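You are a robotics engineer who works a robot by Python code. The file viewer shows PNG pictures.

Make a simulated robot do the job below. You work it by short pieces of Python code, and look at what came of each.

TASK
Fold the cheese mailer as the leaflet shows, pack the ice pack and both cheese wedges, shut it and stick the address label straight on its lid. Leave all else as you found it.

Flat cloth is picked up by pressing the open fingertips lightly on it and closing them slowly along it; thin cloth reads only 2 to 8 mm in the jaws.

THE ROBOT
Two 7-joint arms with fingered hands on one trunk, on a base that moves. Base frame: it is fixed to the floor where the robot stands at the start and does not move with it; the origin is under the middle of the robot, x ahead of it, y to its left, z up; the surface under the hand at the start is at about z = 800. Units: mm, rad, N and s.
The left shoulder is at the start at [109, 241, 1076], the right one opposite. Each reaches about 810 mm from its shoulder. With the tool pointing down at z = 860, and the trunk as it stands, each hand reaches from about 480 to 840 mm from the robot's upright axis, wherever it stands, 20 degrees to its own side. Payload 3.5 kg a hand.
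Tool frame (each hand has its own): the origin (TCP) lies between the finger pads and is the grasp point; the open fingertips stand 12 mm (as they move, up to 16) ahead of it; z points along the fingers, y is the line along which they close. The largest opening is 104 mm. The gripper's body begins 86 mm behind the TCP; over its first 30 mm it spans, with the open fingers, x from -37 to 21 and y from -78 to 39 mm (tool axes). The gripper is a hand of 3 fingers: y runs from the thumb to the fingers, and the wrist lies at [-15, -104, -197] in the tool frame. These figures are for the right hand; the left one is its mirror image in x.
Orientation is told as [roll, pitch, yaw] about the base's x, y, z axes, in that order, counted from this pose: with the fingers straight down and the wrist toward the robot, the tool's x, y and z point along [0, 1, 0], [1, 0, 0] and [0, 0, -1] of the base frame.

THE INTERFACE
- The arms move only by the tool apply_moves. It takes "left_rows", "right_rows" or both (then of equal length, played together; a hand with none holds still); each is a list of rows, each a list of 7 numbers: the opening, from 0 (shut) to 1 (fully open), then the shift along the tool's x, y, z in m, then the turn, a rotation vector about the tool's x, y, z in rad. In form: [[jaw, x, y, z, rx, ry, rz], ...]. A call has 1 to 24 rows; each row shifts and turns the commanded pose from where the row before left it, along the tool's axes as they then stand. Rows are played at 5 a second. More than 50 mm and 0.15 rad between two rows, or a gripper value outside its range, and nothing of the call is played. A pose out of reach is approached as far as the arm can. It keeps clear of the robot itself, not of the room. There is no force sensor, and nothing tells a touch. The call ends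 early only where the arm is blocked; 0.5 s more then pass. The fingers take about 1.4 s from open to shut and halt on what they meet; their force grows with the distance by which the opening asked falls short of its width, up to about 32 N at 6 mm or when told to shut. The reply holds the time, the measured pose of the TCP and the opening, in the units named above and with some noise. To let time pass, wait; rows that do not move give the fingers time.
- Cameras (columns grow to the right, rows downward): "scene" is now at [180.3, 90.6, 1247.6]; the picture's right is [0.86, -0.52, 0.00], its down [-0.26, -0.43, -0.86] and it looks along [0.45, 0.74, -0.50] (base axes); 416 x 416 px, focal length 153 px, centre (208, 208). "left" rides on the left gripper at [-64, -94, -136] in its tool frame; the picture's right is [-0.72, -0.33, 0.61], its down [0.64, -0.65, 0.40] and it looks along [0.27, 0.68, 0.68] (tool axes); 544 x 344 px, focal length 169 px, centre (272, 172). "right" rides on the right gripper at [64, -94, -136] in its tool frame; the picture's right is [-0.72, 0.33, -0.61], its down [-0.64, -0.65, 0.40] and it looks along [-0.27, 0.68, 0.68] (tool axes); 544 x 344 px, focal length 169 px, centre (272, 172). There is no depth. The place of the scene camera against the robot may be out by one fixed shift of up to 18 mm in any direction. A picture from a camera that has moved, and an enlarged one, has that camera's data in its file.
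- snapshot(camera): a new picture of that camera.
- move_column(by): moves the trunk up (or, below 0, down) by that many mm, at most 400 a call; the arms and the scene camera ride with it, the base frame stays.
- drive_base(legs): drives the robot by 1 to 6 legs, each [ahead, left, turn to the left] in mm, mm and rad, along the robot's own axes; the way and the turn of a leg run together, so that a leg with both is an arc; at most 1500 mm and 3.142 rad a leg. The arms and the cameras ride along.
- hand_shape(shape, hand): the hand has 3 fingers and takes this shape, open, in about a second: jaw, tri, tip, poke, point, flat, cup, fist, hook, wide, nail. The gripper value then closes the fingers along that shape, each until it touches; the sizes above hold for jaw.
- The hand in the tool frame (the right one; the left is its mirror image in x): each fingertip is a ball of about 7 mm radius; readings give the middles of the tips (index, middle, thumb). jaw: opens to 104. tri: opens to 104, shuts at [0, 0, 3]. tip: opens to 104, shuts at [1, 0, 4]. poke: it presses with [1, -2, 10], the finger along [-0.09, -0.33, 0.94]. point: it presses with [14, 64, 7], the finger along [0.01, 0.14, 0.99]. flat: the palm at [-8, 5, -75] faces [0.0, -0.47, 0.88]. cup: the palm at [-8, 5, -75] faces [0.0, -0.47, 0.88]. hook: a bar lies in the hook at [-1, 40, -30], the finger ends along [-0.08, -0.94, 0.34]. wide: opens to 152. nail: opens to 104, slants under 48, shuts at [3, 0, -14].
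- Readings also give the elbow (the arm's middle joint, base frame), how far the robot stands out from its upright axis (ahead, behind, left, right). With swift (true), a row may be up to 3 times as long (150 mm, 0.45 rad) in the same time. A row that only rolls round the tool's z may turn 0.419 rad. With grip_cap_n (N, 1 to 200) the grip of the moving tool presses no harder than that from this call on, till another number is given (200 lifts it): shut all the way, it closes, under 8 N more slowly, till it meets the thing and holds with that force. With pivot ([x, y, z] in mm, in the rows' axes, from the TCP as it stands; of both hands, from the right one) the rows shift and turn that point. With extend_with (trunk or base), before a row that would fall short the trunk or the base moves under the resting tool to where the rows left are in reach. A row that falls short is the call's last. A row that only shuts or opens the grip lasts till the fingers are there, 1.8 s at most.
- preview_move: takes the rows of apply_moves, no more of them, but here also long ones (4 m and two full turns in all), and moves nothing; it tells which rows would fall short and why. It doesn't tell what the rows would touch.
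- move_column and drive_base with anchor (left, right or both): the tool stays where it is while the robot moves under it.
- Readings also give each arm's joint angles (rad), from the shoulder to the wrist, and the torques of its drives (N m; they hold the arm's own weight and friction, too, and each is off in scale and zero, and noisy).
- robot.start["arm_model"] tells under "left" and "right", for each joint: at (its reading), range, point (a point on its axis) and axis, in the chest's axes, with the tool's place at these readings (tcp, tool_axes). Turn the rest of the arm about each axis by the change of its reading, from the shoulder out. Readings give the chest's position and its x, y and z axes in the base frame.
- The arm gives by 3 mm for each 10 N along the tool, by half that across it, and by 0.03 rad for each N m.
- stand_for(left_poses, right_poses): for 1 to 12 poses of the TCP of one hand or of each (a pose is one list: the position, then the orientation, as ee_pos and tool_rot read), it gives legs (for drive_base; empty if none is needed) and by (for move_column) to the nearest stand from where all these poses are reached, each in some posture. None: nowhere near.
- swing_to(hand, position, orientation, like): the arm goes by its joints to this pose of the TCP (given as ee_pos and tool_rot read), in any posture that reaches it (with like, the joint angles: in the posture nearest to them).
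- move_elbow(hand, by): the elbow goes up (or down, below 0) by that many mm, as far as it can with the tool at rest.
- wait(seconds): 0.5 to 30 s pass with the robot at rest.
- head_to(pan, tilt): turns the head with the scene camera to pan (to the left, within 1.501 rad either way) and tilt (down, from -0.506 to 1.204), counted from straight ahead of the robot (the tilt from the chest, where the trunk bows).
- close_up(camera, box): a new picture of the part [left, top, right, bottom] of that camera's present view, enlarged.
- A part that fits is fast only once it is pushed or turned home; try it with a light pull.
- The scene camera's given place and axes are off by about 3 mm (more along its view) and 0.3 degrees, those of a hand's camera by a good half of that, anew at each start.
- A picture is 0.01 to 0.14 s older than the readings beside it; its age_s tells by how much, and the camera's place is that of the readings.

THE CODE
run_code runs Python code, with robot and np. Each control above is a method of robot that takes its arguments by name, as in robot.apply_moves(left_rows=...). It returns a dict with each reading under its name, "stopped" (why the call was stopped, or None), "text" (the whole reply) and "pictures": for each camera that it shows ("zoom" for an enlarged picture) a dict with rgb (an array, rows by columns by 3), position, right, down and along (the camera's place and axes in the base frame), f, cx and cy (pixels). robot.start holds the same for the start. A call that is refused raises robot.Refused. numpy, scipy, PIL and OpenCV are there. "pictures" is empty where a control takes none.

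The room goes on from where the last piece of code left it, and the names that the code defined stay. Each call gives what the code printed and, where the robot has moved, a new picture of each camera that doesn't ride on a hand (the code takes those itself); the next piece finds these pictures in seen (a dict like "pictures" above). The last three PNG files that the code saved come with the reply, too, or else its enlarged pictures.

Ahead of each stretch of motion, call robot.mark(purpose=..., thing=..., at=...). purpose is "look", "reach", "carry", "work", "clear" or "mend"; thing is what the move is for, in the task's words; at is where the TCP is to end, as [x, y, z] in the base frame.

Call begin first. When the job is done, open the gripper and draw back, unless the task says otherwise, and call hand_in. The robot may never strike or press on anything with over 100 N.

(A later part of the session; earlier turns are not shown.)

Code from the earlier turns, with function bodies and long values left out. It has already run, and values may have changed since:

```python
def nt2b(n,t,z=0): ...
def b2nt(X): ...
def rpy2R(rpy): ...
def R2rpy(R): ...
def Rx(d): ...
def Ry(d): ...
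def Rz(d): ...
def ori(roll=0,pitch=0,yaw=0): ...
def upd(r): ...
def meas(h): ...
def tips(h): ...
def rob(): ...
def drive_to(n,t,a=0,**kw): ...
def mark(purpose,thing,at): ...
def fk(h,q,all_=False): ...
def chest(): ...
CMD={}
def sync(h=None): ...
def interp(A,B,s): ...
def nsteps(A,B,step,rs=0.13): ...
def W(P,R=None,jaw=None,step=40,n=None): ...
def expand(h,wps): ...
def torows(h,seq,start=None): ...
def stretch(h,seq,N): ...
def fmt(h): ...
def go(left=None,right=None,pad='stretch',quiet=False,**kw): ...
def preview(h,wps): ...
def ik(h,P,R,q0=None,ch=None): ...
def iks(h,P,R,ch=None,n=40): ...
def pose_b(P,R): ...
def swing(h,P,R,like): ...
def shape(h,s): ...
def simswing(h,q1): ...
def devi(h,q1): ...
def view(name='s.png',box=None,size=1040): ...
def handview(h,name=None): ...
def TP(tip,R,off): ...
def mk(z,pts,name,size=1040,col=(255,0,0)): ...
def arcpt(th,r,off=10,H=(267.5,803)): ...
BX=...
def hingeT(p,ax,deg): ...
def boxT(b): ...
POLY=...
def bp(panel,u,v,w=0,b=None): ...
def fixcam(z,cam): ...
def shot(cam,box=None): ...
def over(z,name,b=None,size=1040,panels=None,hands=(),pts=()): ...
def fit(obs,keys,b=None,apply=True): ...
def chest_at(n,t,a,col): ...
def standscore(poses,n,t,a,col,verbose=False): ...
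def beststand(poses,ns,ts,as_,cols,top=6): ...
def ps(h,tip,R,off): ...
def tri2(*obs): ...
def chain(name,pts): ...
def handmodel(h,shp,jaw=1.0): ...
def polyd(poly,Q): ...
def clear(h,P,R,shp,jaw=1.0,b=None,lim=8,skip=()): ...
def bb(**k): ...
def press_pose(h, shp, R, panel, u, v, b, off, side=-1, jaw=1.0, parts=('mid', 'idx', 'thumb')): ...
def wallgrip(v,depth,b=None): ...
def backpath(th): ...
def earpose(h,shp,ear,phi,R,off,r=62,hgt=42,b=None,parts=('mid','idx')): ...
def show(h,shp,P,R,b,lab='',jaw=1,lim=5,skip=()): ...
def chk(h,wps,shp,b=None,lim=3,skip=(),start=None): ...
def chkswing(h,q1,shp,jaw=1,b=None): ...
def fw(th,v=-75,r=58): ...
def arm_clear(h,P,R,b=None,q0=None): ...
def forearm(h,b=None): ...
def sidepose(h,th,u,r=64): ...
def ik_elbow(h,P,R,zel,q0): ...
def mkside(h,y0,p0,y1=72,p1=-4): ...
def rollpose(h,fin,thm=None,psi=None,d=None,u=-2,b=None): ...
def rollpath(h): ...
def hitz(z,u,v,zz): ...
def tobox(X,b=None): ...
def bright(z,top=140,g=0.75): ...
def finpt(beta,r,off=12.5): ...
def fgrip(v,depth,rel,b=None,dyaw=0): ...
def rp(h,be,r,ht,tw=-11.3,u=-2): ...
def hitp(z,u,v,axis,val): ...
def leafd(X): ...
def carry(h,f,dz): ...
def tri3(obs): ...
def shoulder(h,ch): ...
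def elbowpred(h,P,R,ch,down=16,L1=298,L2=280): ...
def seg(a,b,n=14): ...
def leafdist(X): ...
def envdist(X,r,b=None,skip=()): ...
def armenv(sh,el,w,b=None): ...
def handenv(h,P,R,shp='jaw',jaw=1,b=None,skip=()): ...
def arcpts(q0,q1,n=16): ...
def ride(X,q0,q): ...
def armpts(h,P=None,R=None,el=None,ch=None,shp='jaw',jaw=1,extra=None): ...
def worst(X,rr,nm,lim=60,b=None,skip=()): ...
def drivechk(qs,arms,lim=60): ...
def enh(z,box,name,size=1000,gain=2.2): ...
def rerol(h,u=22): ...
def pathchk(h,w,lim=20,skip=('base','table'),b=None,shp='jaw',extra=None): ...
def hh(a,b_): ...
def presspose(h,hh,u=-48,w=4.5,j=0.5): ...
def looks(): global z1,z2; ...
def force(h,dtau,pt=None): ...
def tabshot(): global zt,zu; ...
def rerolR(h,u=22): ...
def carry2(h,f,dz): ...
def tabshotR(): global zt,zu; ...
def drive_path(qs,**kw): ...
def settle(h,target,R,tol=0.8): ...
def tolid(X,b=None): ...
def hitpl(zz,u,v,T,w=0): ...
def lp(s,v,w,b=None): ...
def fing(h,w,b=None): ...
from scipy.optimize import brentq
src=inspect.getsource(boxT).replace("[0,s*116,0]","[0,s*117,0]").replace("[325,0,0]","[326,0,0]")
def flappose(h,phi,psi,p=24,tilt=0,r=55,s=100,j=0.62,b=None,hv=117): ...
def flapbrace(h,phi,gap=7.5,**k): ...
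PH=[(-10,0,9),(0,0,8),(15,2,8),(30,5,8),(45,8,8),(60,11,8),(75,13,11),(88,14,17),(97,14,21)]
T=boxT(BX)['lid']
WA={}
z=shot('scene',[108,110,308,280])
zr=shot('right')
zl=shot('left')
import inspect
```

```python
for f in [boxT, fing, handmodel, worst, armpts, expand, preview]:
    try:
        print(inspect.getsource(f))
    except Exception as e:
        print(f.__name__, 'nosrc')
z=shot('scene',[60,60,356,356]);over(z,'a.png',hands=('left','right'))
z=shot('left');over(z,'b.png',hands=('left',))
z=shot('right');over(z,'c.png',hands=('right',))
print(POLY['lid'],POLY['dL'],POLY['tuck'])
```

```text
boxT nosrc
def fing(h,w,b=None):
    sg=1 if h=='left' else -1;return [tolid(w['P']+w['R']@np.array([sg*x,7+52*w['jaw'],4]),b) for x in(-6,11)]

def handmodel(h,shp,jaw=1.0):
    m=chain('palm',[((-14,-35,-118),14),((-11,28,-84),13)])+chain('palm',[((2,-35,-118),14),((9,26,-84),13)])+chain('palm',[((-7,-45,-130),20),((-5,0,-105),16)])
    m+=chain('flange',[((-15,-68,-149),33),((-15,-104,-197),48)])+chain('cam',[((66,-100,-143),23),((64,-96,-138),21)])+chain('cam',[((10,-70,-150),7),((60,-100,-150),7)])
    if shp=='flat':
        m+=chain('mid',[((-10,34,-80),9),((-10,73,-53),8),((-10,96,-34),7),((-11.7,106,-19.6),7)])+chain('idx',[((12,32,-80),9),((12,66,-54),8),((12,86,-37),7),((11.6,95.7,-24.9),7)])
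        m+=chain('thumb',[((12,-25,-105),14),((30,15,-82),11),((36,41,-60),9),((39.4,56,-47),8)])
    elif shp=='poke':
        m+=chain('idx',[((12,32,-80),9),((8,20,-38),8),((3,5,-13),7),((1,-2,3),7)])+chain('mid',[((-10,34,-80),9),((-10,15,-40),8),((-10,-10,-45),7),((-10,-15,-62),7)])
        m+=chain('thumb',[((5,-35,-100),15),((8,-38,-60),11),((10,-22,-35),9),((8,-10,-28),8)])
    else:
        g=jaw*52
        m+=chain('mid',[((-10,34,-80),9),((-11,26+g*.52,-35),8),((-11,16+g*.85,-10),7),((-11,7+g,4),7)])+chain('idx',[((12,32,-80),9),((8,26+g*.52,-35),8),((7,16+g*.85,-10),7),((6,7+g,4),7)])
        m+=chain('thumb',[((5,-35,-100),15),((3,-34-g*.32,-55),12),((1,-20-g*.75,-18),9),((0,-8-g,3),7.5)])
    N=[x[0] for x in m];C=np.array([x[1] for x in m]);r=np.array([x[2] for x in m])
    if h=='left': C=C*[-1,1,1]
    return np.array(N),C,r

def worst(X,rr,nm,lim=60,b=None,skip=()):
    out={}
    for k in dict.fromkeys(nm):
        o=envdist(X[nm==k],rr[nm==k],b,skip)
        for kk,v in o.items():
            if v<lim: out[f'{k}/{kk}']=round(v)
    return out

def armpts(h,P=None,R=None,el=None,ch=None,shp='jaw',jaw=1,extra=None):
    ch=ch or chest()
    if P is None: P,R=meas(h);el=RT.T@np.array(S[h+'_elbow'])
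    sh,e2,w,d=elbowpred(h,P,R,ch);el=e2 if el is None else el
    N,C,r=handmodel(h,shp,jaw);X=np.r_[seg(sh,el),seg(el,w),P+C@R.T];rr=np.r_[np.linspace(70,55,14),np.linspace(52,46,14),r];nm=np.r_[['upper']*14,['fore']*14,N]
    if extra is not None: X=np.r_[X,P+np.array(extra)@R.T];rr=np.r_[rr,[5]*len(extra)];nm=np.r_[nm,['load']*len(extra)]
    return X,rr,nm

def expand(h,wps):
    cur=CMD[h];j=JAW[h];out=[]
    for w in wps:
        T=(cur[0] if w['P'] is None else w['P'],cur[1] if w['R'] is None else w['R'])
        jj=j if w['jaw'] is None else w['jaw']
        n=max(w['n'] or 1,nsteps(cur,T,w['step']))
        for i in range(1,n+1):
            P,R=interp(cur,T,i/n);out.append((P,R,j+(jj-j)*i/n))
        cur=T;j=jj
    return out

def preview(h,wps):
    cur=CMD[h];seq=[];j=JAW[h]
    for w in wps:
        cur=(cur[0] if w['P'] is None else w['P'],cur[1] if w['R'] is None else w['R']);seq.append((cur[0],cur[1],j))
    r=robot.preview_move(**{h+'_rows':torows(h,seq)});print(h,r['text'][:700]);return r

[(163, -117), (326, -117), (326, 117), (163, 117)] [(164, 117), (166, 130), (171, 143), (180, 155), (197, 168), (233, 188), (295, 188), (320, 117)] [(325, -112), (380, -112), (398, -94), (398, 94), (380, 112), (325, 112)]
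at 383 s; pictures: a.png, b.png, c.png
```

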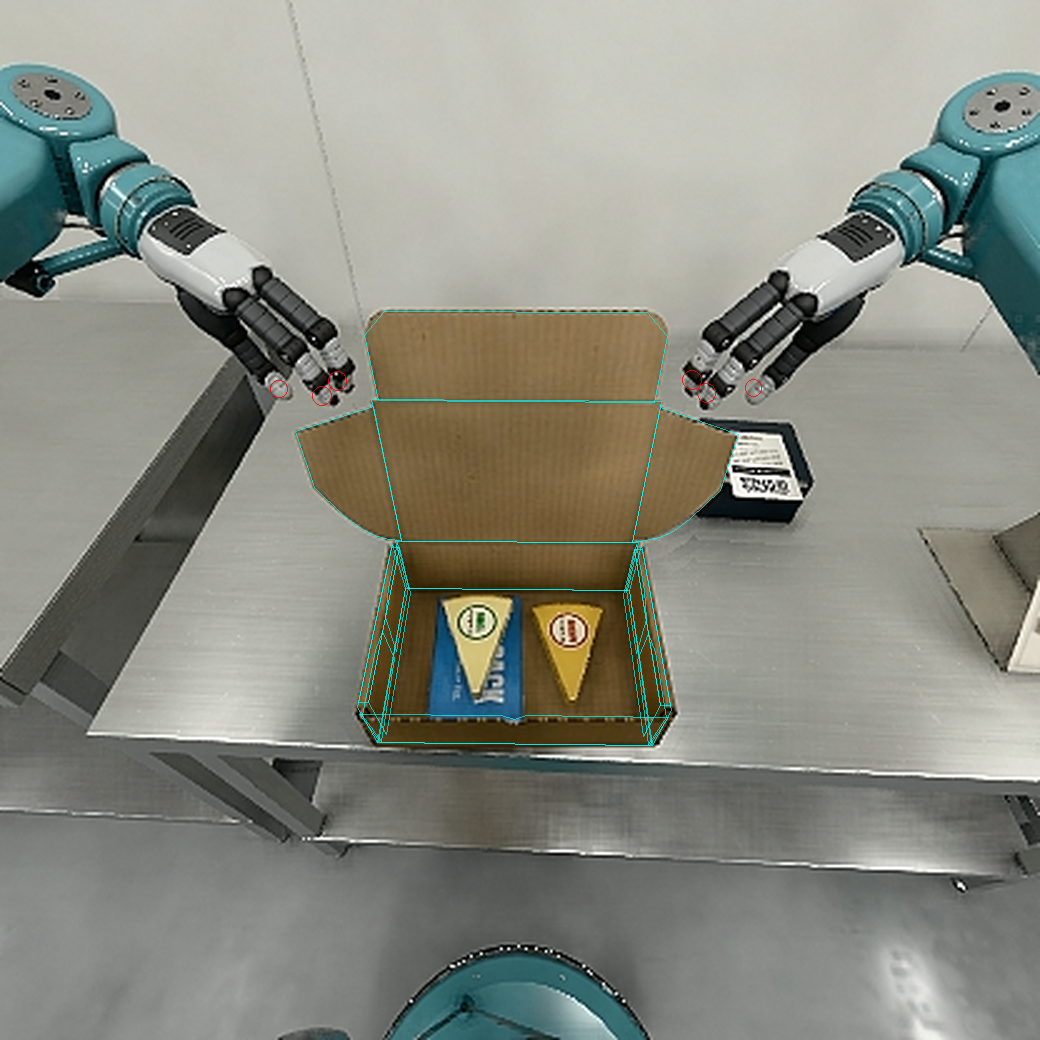

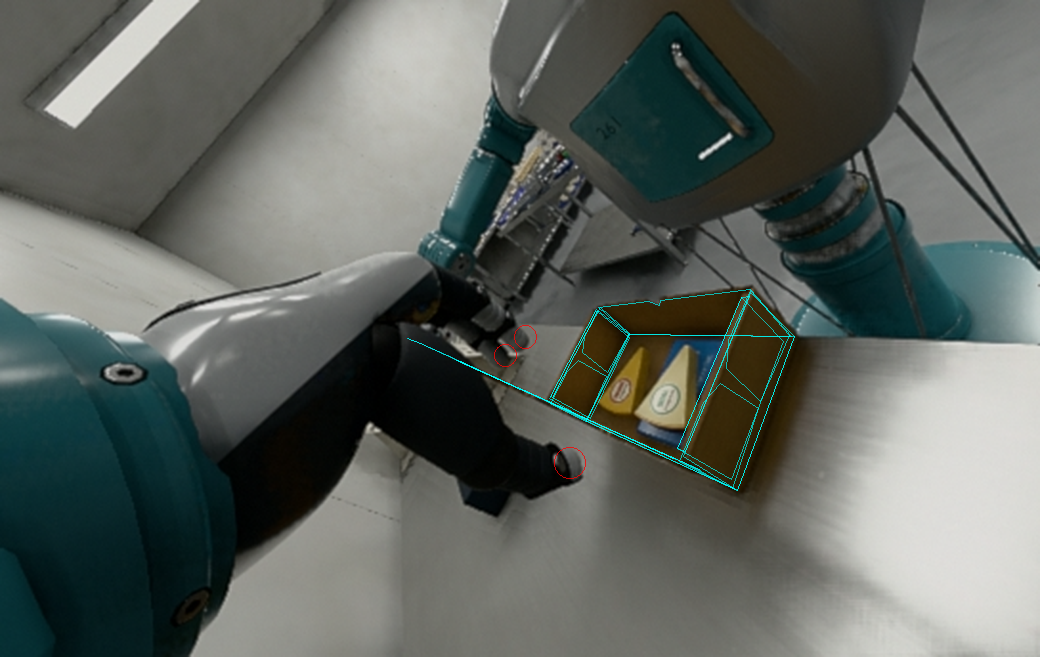

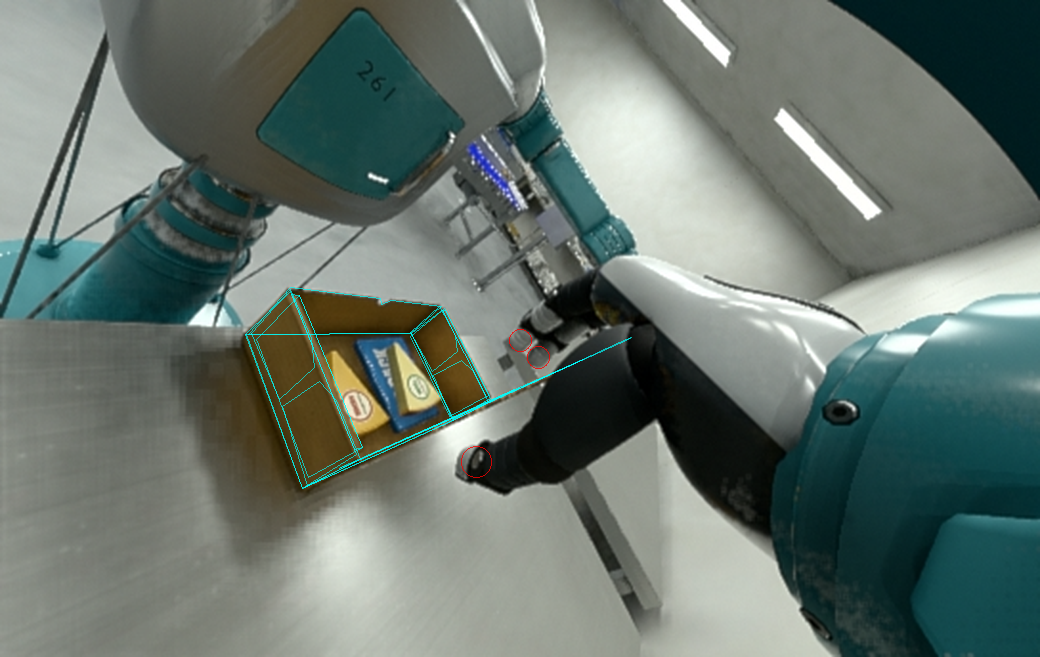

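```python
r=go(left=WA['left'][2:],right=WA['right'][2:])
z=shot('scene',[120,130,310,260]);over(z,'a.png',hands=('left','right'))
z=shot('left',[180,100,420,300]);over(z,'b.png',hands=('left',))
z=shot('right',[124,100,364,300]);over(z,'c.png',hands=('right',))
for h in ('left','right'): print([tolid(x) for x in tips(h)])
```

```text
left: P=[ 391.8 1476.8  996.3] rpy=[   9.2  -22.8 -123.1] err=[-0.7  1.3 -1.4] gap=64.8 q=[ 1.6   0.52 -1.37  0.91  2.45 -1.68 -1.76] elbow=[ 197. 1692. 1132.]
right: P=[ 404.6 1195.8  996.8] rpy=[ -9.6 -22.7 127.7] err=[ 1.5 -0.5 -0.9] gap=66.3 q=[ 1.37  0.44 -0.82  0.96  2.04 -1.82 -1.59] elbow=[ 233.  974. 1083.]
[array([285.3, 113. ,  30.8]), array([289.5, 104.1,  15.6]), array([261.6, 169.9, -21.1])]
[array([ 286.5, -112. ,   27.1]), array([ 289.8, -103.6,   13.4]), array([ 263.1, -169. ,  -22.6])]
at 384 s; pictures: scene, a.png, b.png, c.png
```

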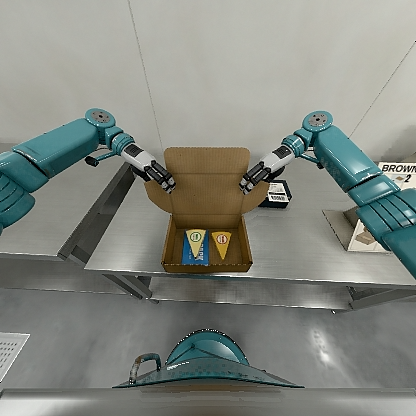

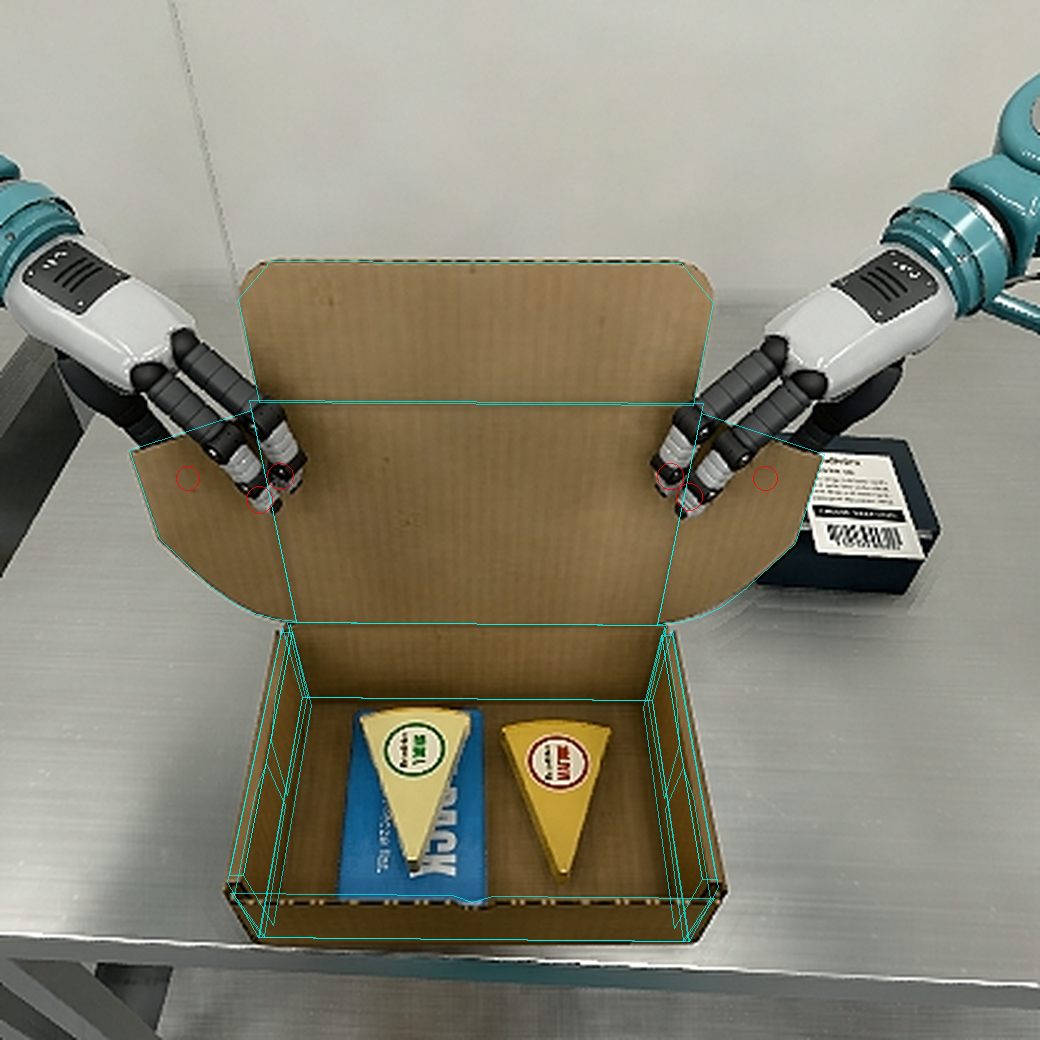

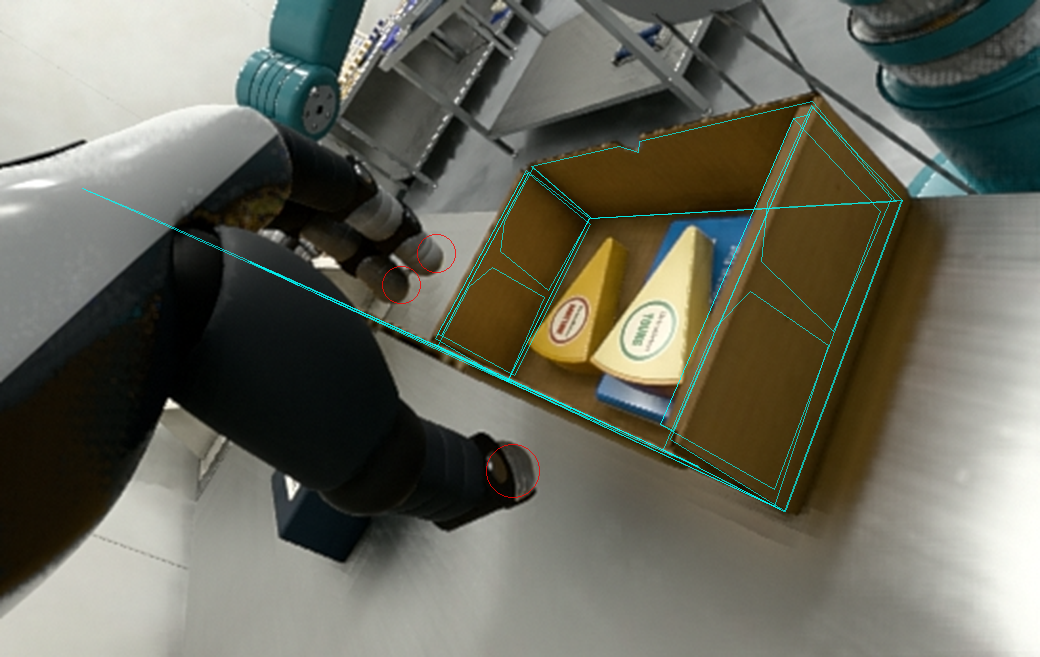

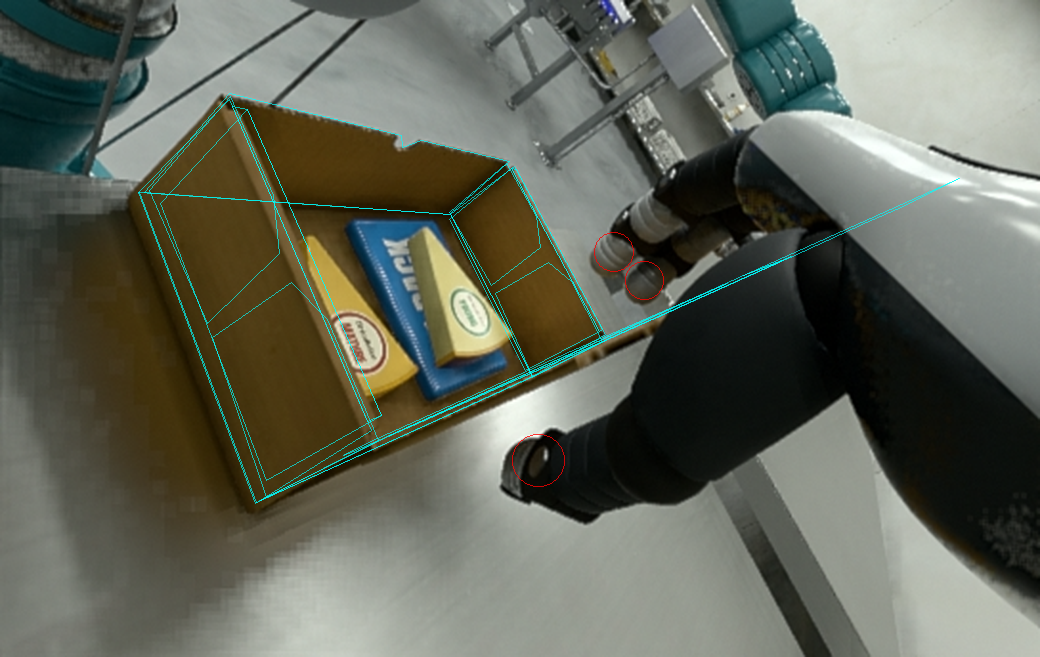

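```python
WF={h:[flapbrace(h,phi,gap=gp,tilt=tl)[0] for phi,tl,gp in PH] for h in('left','right')}
mark('work','dust flaps of the lid',WF['left'][-1]['P'])
r=go(left=WF['left'][1:5],right=WF['right'][1:5])
b=dict(BX);b.update(dL=45,dR=45)
z=shot('scene',[120,130,310,260]);over(z,'a.png',b=b,hands=('left','right'))
z=shot('left',[180,100,420,300]);over(z,'b.png',b=b,hands=('left',))
z=shot('right',[124,100,364,300]);over(z,'c.png',b=b,hands=('right',))
for h in ('left','right'): print([tolid(x) for x in tips(h)])
```

```text
left: P=[ 368.7 1464.1 1003. ] rpy=[ -2.1 -24.1 -75.2] err=[-0.7  0.9 -0.5] gap=63.0 q=[ 1.56  0.97 -1.42  1.72  2.29 -0.82 -0.95] elbow=[ 113. 1794. 1137.]
right: P=[ 380.7 1208.2 1002.4] rpy=[  2.1 -23.8  79.7] err=[ 1.5  1.3 -1.1] gap=56.0 q=[ 1.1   0.81 -0.76  1.74  1.87 -1.1  -0.7 ] elbow=[ 160.  876. 1052.]
[array([294.6,  90.4,  26.4]), array([295.2,  96.1,   9.2]), array([262.3, 163.9,  31.8])]
[array([292.9, -90.8,  23.4]), array([294.1, -96.3,   8. ]), array([ 264.2, -158.7,   26.8])]
at 387 s; pictures: scene, a.png, b.png, c.png
```

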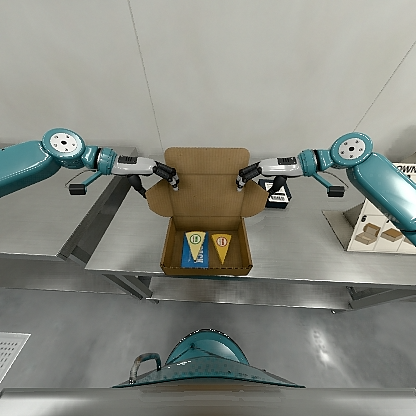

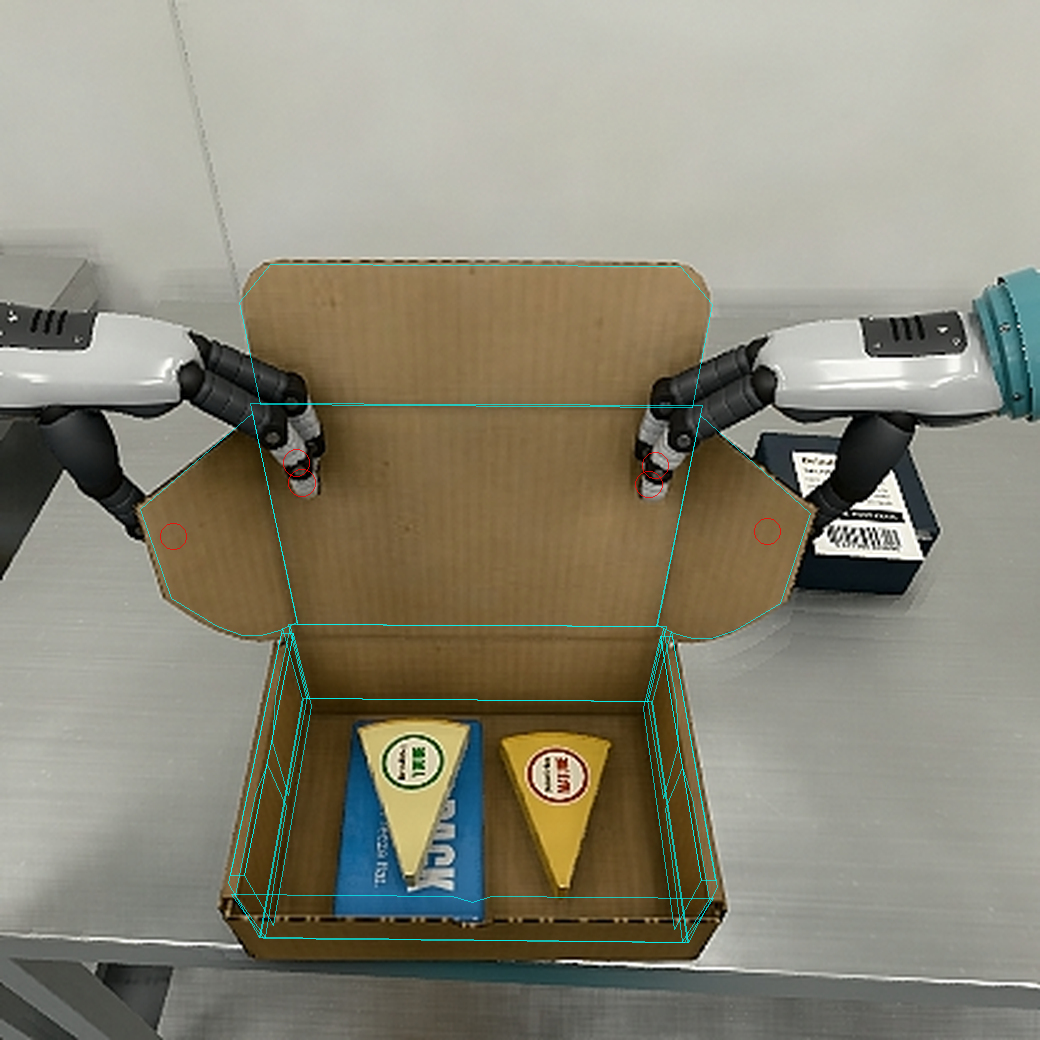

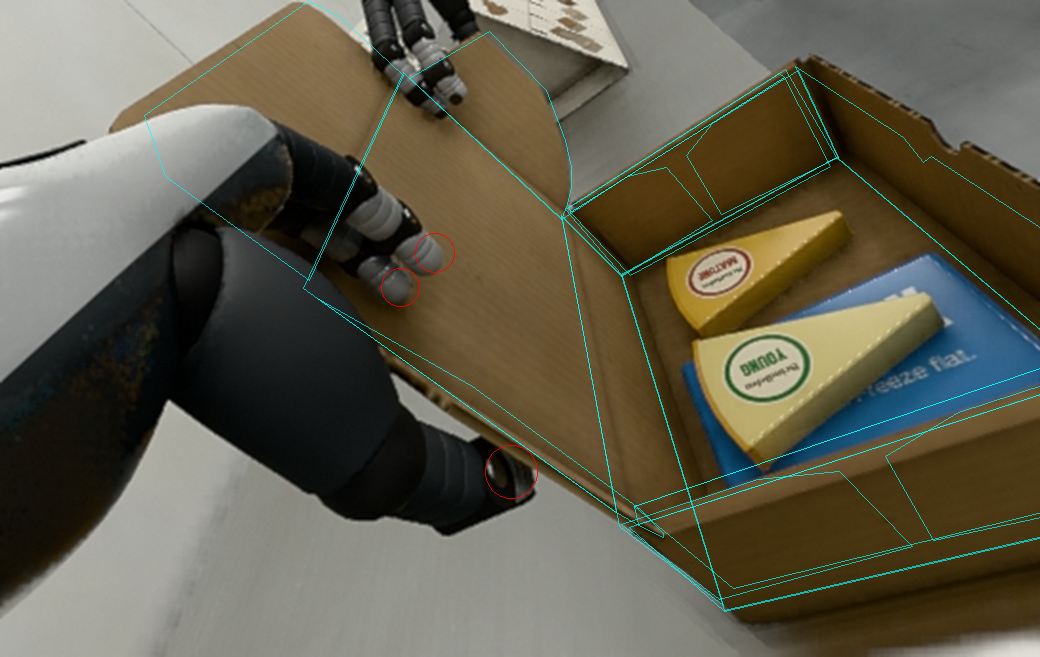

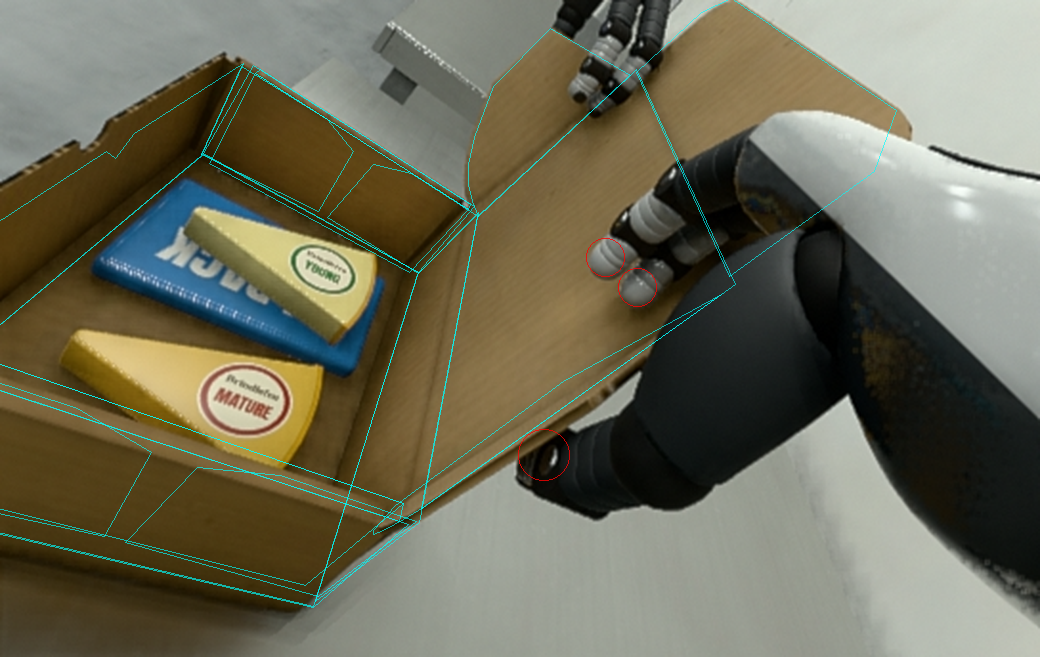

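```python
b=dict(BX);b.update(dL=45,dR=45,n=BX['n']-13,lid=-6)
zs=shot('scene',[120,130,310,290]);over(zs,'a.png',b=b,panels=[])
zl=shot('left',[200,60,500,330]);over(zl,'b.png',b=b,panels=[])
zr=shot('right',[44,60,344,330]);over(zr,'c.png',b=b,panels=[])
print(POLY.keys());print({k:POLY[k] for k in ('base','front','back')})
```

```text
dict_keys(['base', 'front', 'back', 'lid', 'tuck', 'eFL', 'eBL', 'sL', 'kL', 'iL', 'dL', 'eFR', 'eBR', 'sR', 'kR', 'iR', 'dR'])
{'base': [(-84, -125), (84, -125), (84, 125), (-84, 125)], 'front': [(-84, -123), (-163, -123), (-163, -10), (-153, 0), (-163, 10), (-163, 123), (-84, 123)], 'back': [(84, -123), (163, -123), (163, 123), (84, 123)]}
at 387 s; pictures: a.png, b.png, c.png
```

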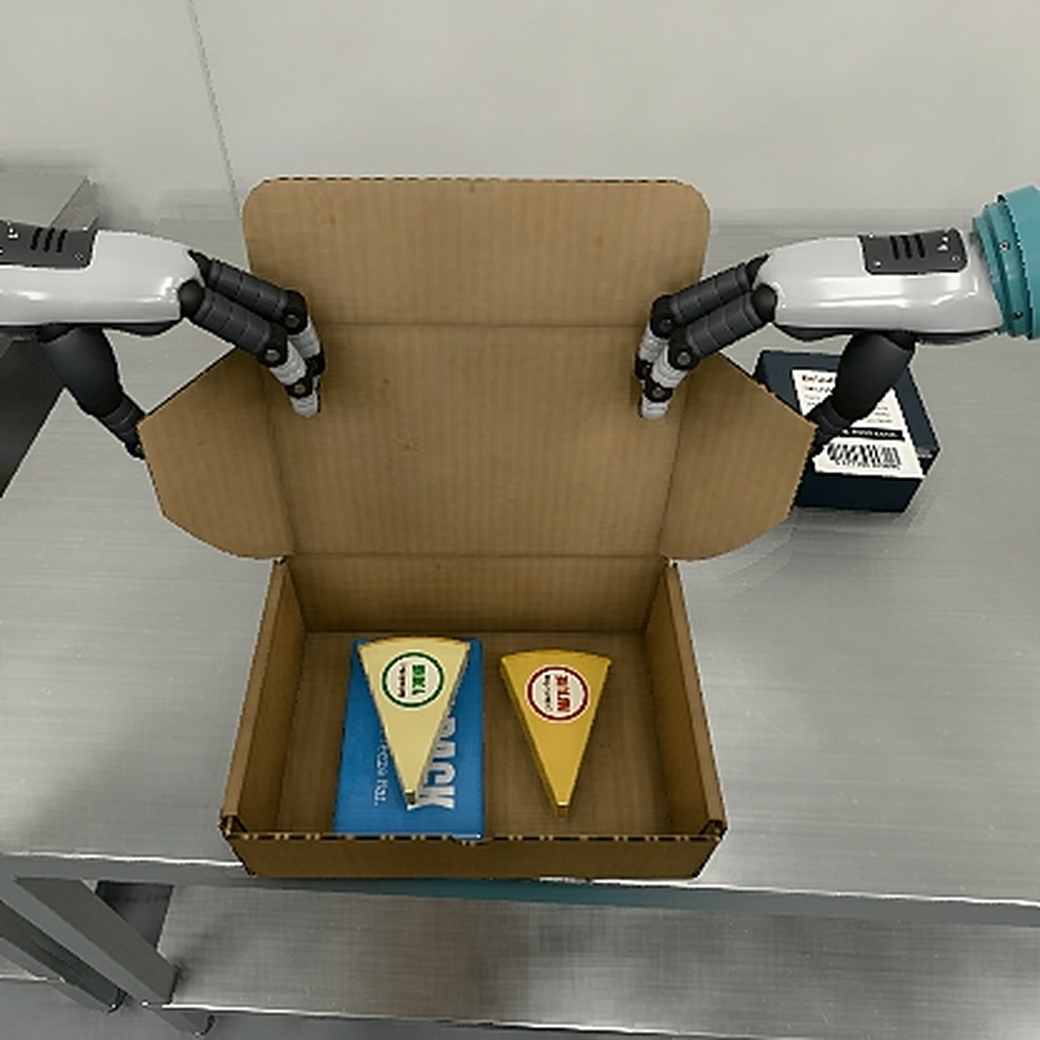

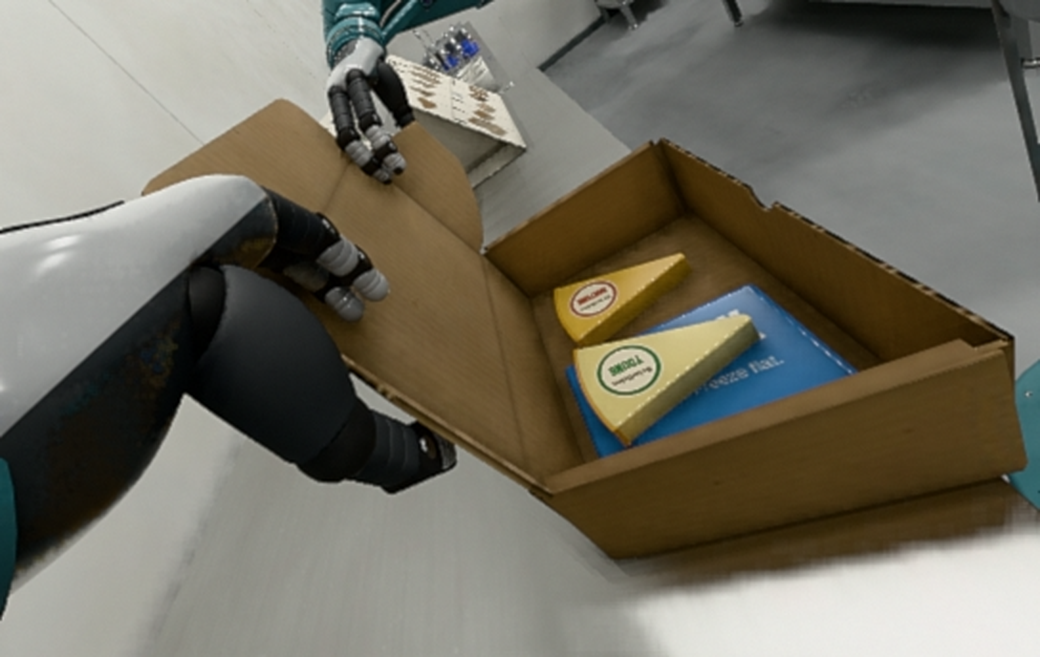

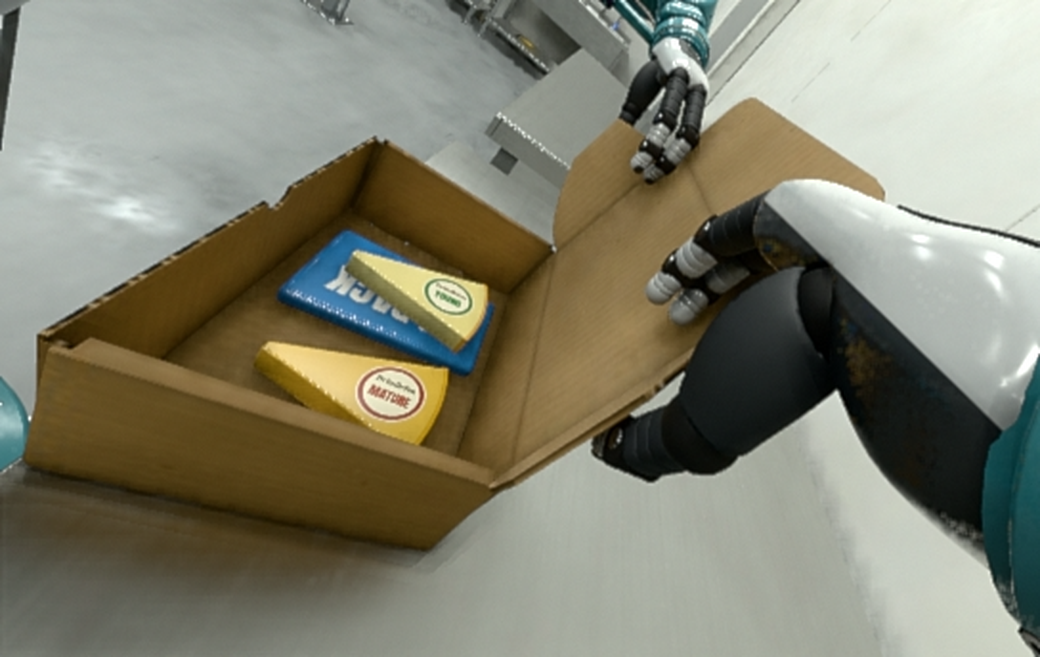

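```python
obs=[(zs,'front',(-163,123),(224,831)),(zs,'front',(-163,-123),(724,833)),(zs,'base',(-84,125),(251,877)),(zs,'base',(-84,-125),(697,878)),
(zs,'lid',(163,117),(293,556)),(zs,'lid',(163,-117),(664,556)),(zs,'dL',(295,188),(138,420)),(zs,'dR',(295,-188),(815,424)),(zs,'dL',(233,188),(163,516)),(zs,'dR',(233,-188),(787,521)),
(zs,'tuck',(398,94),(272,181)),(zs,'tuck',(398,-94),(683,181)),(zs,'front',(-153,0),(476,843)),
(zl,'base',(84,125),(610,558)),(zl,'front',(-163,-123),(662,140)),(zl,'dR',(295,-188),(415,121)),(zl,'lid',(163,-117),(482,252)),(zl,'base',(-84,125),(1026,468)),
(zr,'base',(84,-125),(425,548)),(zr,'front',(-163,123),(376,137)),(zr,'dL',(295,188),(620,119)),(zr,'lid',(163,117),(555,250)),(zr,'base',(-84,-125),(23,462))]
BX0=dict(BX)
fit(obs,['n','t','yaw','z','tilt','lid','dL','dR','tuck'],b=b,apply=False)
fit(obs,['n','t','yaw','lid','dL','dR','tuck'],b=b,apply=True)
over(zs,'a.png',hands=('left','right'));over(zl,'b.png');over(zr,'c.png')
for h in ('left','right'): print([tolid(x) for x in tips(h)])
```

```text
{'n': 288.8, 't': 1331.8, 'yaw': 2.4, 'z': 803.5, 'tilt': -0.2, 'lid': -7.4, 'dL': 42.6, 'dR': 41.8, 'tuck': 4.2} resid mm [ 1.8  1.8 -3.1  2.4  3.5 -0.8 -3.6  0.3  0.6 -0.5 -3.3  0.7 -1.  -0.5
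 -0.1 -1.4  0.9  0.  -0.1 -1.5  0.1  0.3 -2.6  0.9 -1.8 -0.5  3.1 -7.5
  1.  -0.9  3.   0.4  3.8  2.6 -7.2 -6.1  0.1 -3.6 -0.7 -1.   0.8 -1.4
 -1.3  1.8  3.1 -4.6]
{'n': 288.7, 't': 1331.8, 'yaw': 2.4, 'lid': -7.1, 'dL': 42.4, 'dR': 41.6, 'tuck': 3.6} resid mm [ 1.8  1.6 -3.1  2.2  3.5 -0.7 -3.6  0.4  0.7 -0.4 -3.4  0.8 -0.9 -0.3
 -0.2 -1.2  1.   0.1 -0.1 -1.4  0.4  0.4 -2.8  1.  -1.8 -0.7  3.5 -7.4
  0.8 -0.9  3.1  1.   3.9  3.1 -7.  -6.3 -0.3 -3.4 -0.5 -1.   0.7 -0.8
 -1.4  2.3  2.9 -4.8]
[array([293.8,  90.1,  27. ]), array([295.9,  95.7,   9.8]), array([261.2, 163.7,  29.2])]
[array([292.2, -91.2,  24.4]), array([294.8, -96.7,   9.3]), array([ 263.4, -159. ,   25.5])]
at 387 s; pictures: a.png, b.png, c.png
```

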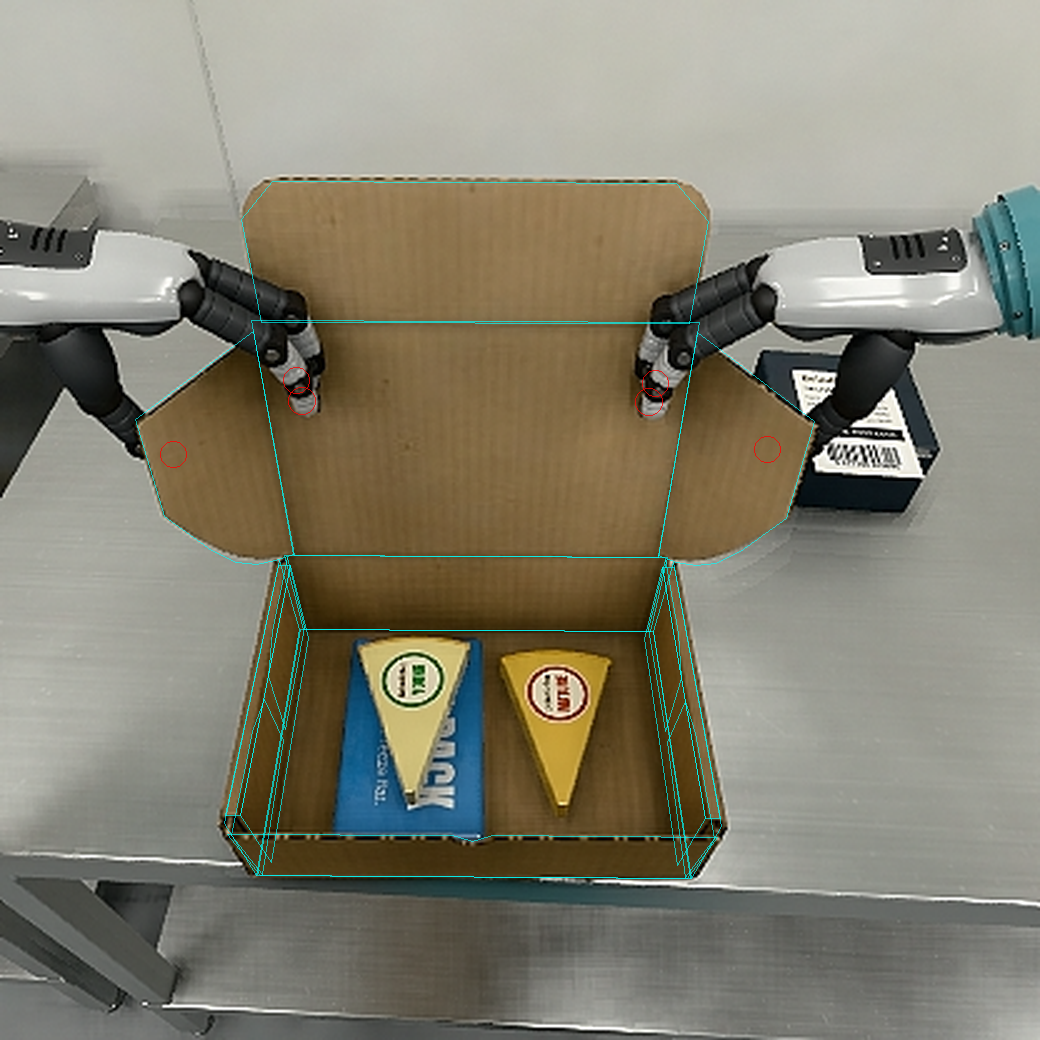

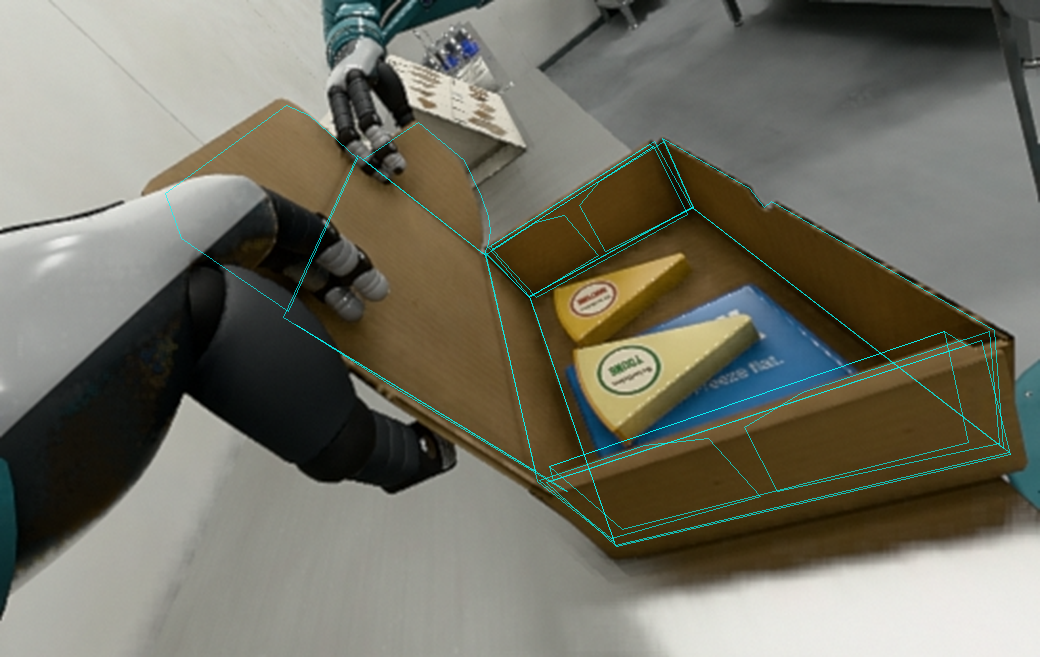

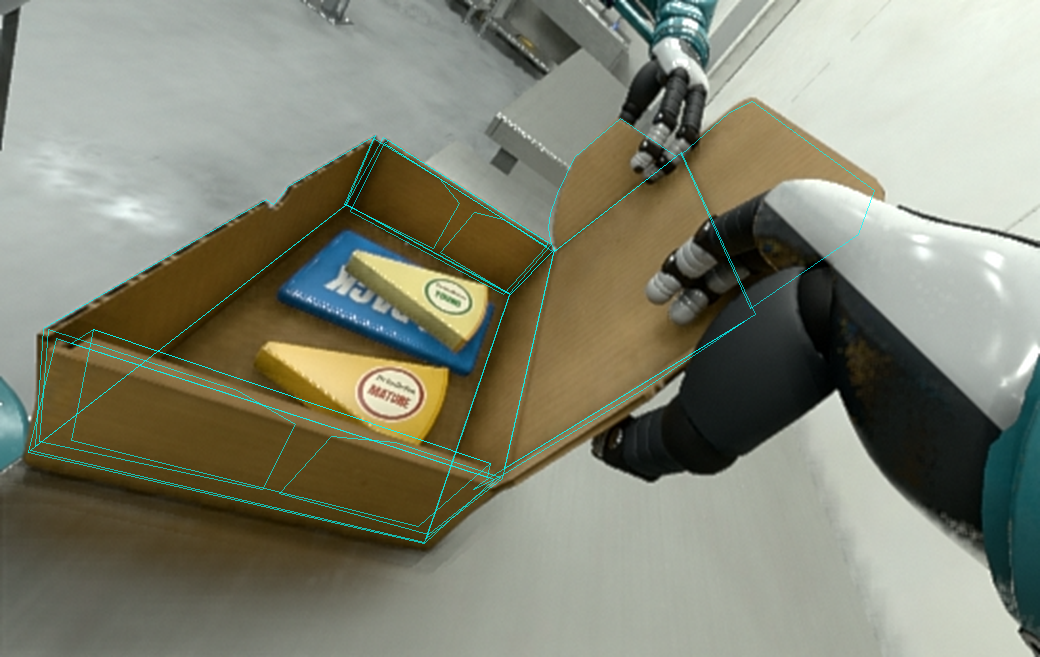

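```python
BX.update(tuck=2)
WF={h:[flapbrace(h,phi,gap=gp,tilt=tl)[0] for phi,tl,gp in PH] for h in('left','right')}
for h in WF:
    print([w['P'].round(1).tolist() for w in WF[h][4:]],CMD[h][0].round(1))
    preview(h,WF[h][5:])
    for (phi,_,_),w in zip(PH[5:],WF[h][5:]):
        b=dict(BX);b.update(dL=phi,dR=phi);print(phi,clear(h,w['P'],w['R'],'jaw',0.62,b=b,lim=5))
```

```text
[[368.8, 1463.6, 1004.2], [364.1, 1455.4, 1005.9], [359.4, 1444.3, 1007.4], [354.9, 1431.8, 1008.5], [352.7, 1422.4, 1008.9]] [ 369.3 1463.3 1003.5]
left every row is in reach
left fingertips at the last pose, as now bent (base frame): [[-48.0, 1432.0, 1021.0], [-36.0, 1444.0, 1019.0], [-94.0, 1489.0, 990.0]]
60 mid/lid:1 mid/tuck:5 thumb/dL:-1
75 mid/lid:4 thumb/dL:-1
88 thumb/dL:-0
97 thumb/dL:-1
[[379.6, 1207.2, 1004.2], [374.2, 1214.9, 1005.9], [368.6, 1225.6, 1007.4], [363.0, 1237.7, 1008.5], [360.0, 1246.9, 1008.9]] [ 379.2 1206.9 1003.5]
right every row is in reach
right fingertips at the last pose, as now bent (base frame): [[-14.0, 1335.0, 1019.0], [2.0, 1333.0, 1018.0], [-12.0, 1268.0, 991.0]]
60 mid/lid:1 mid/tuck:5 thumb/dR:-1
75 mid/lid:4 thumb/dR:-0
88 thumb/dR:-1
97 thumb/dR:-0
at 387 s; pictures: scene
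```

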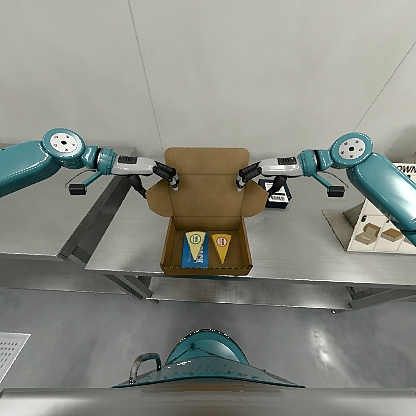

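```python
r=go(left=WF['left'][5:],right=WF['right'][5:])
b=dict(BX);b.update(dL=95,dR=95)
zs=shot('scene',[120,130,310,290]);over(zs,'a.png',b=b,hands=('left','right'))
zl=shot('left',[200,60,500,330]);over(zl,'b.png',b=b)
zr=shot('right',[44,60,344,330]);over(zr,'c.png',b=b)
for h in ('left','right'): print([tolid(x) for x in tips(h)])
```

```text
left: P=[ 353.5 1423.5 1008.7] rpy=[ -5.5 -23.4 -63.1] err=[ 0.8  1.1 -0.2] gap=53.8 q=[ 1.7   0.98 -1.6   1.94  2.01 -0.53 -0.45] elbow=[ 113. 1795. 1161.]
right: P=[ 361.2 1248.5 1007.9] rpy=[  5.7 -23.1  67.5] err=[ 1.2  1.6 -1. ] gap=65.9 q=[ 1.11  0.82 -0.84  1.96  1.59 -0.93 -0.24] elbow=[ 156.  876. 1054.]
[array([294.8,  60.1,  39. ]), array([299.6,  60.5,  21.3]), array([265.5, 114.2,  53.1])]
[array([296.8, -49.6,  35.1]), array([298.8, -55.9,  19.5]), array([ 260.6, -121.6,   55.2])]
at 389 s; pictures: scene, a.png, b.png, c.png
```

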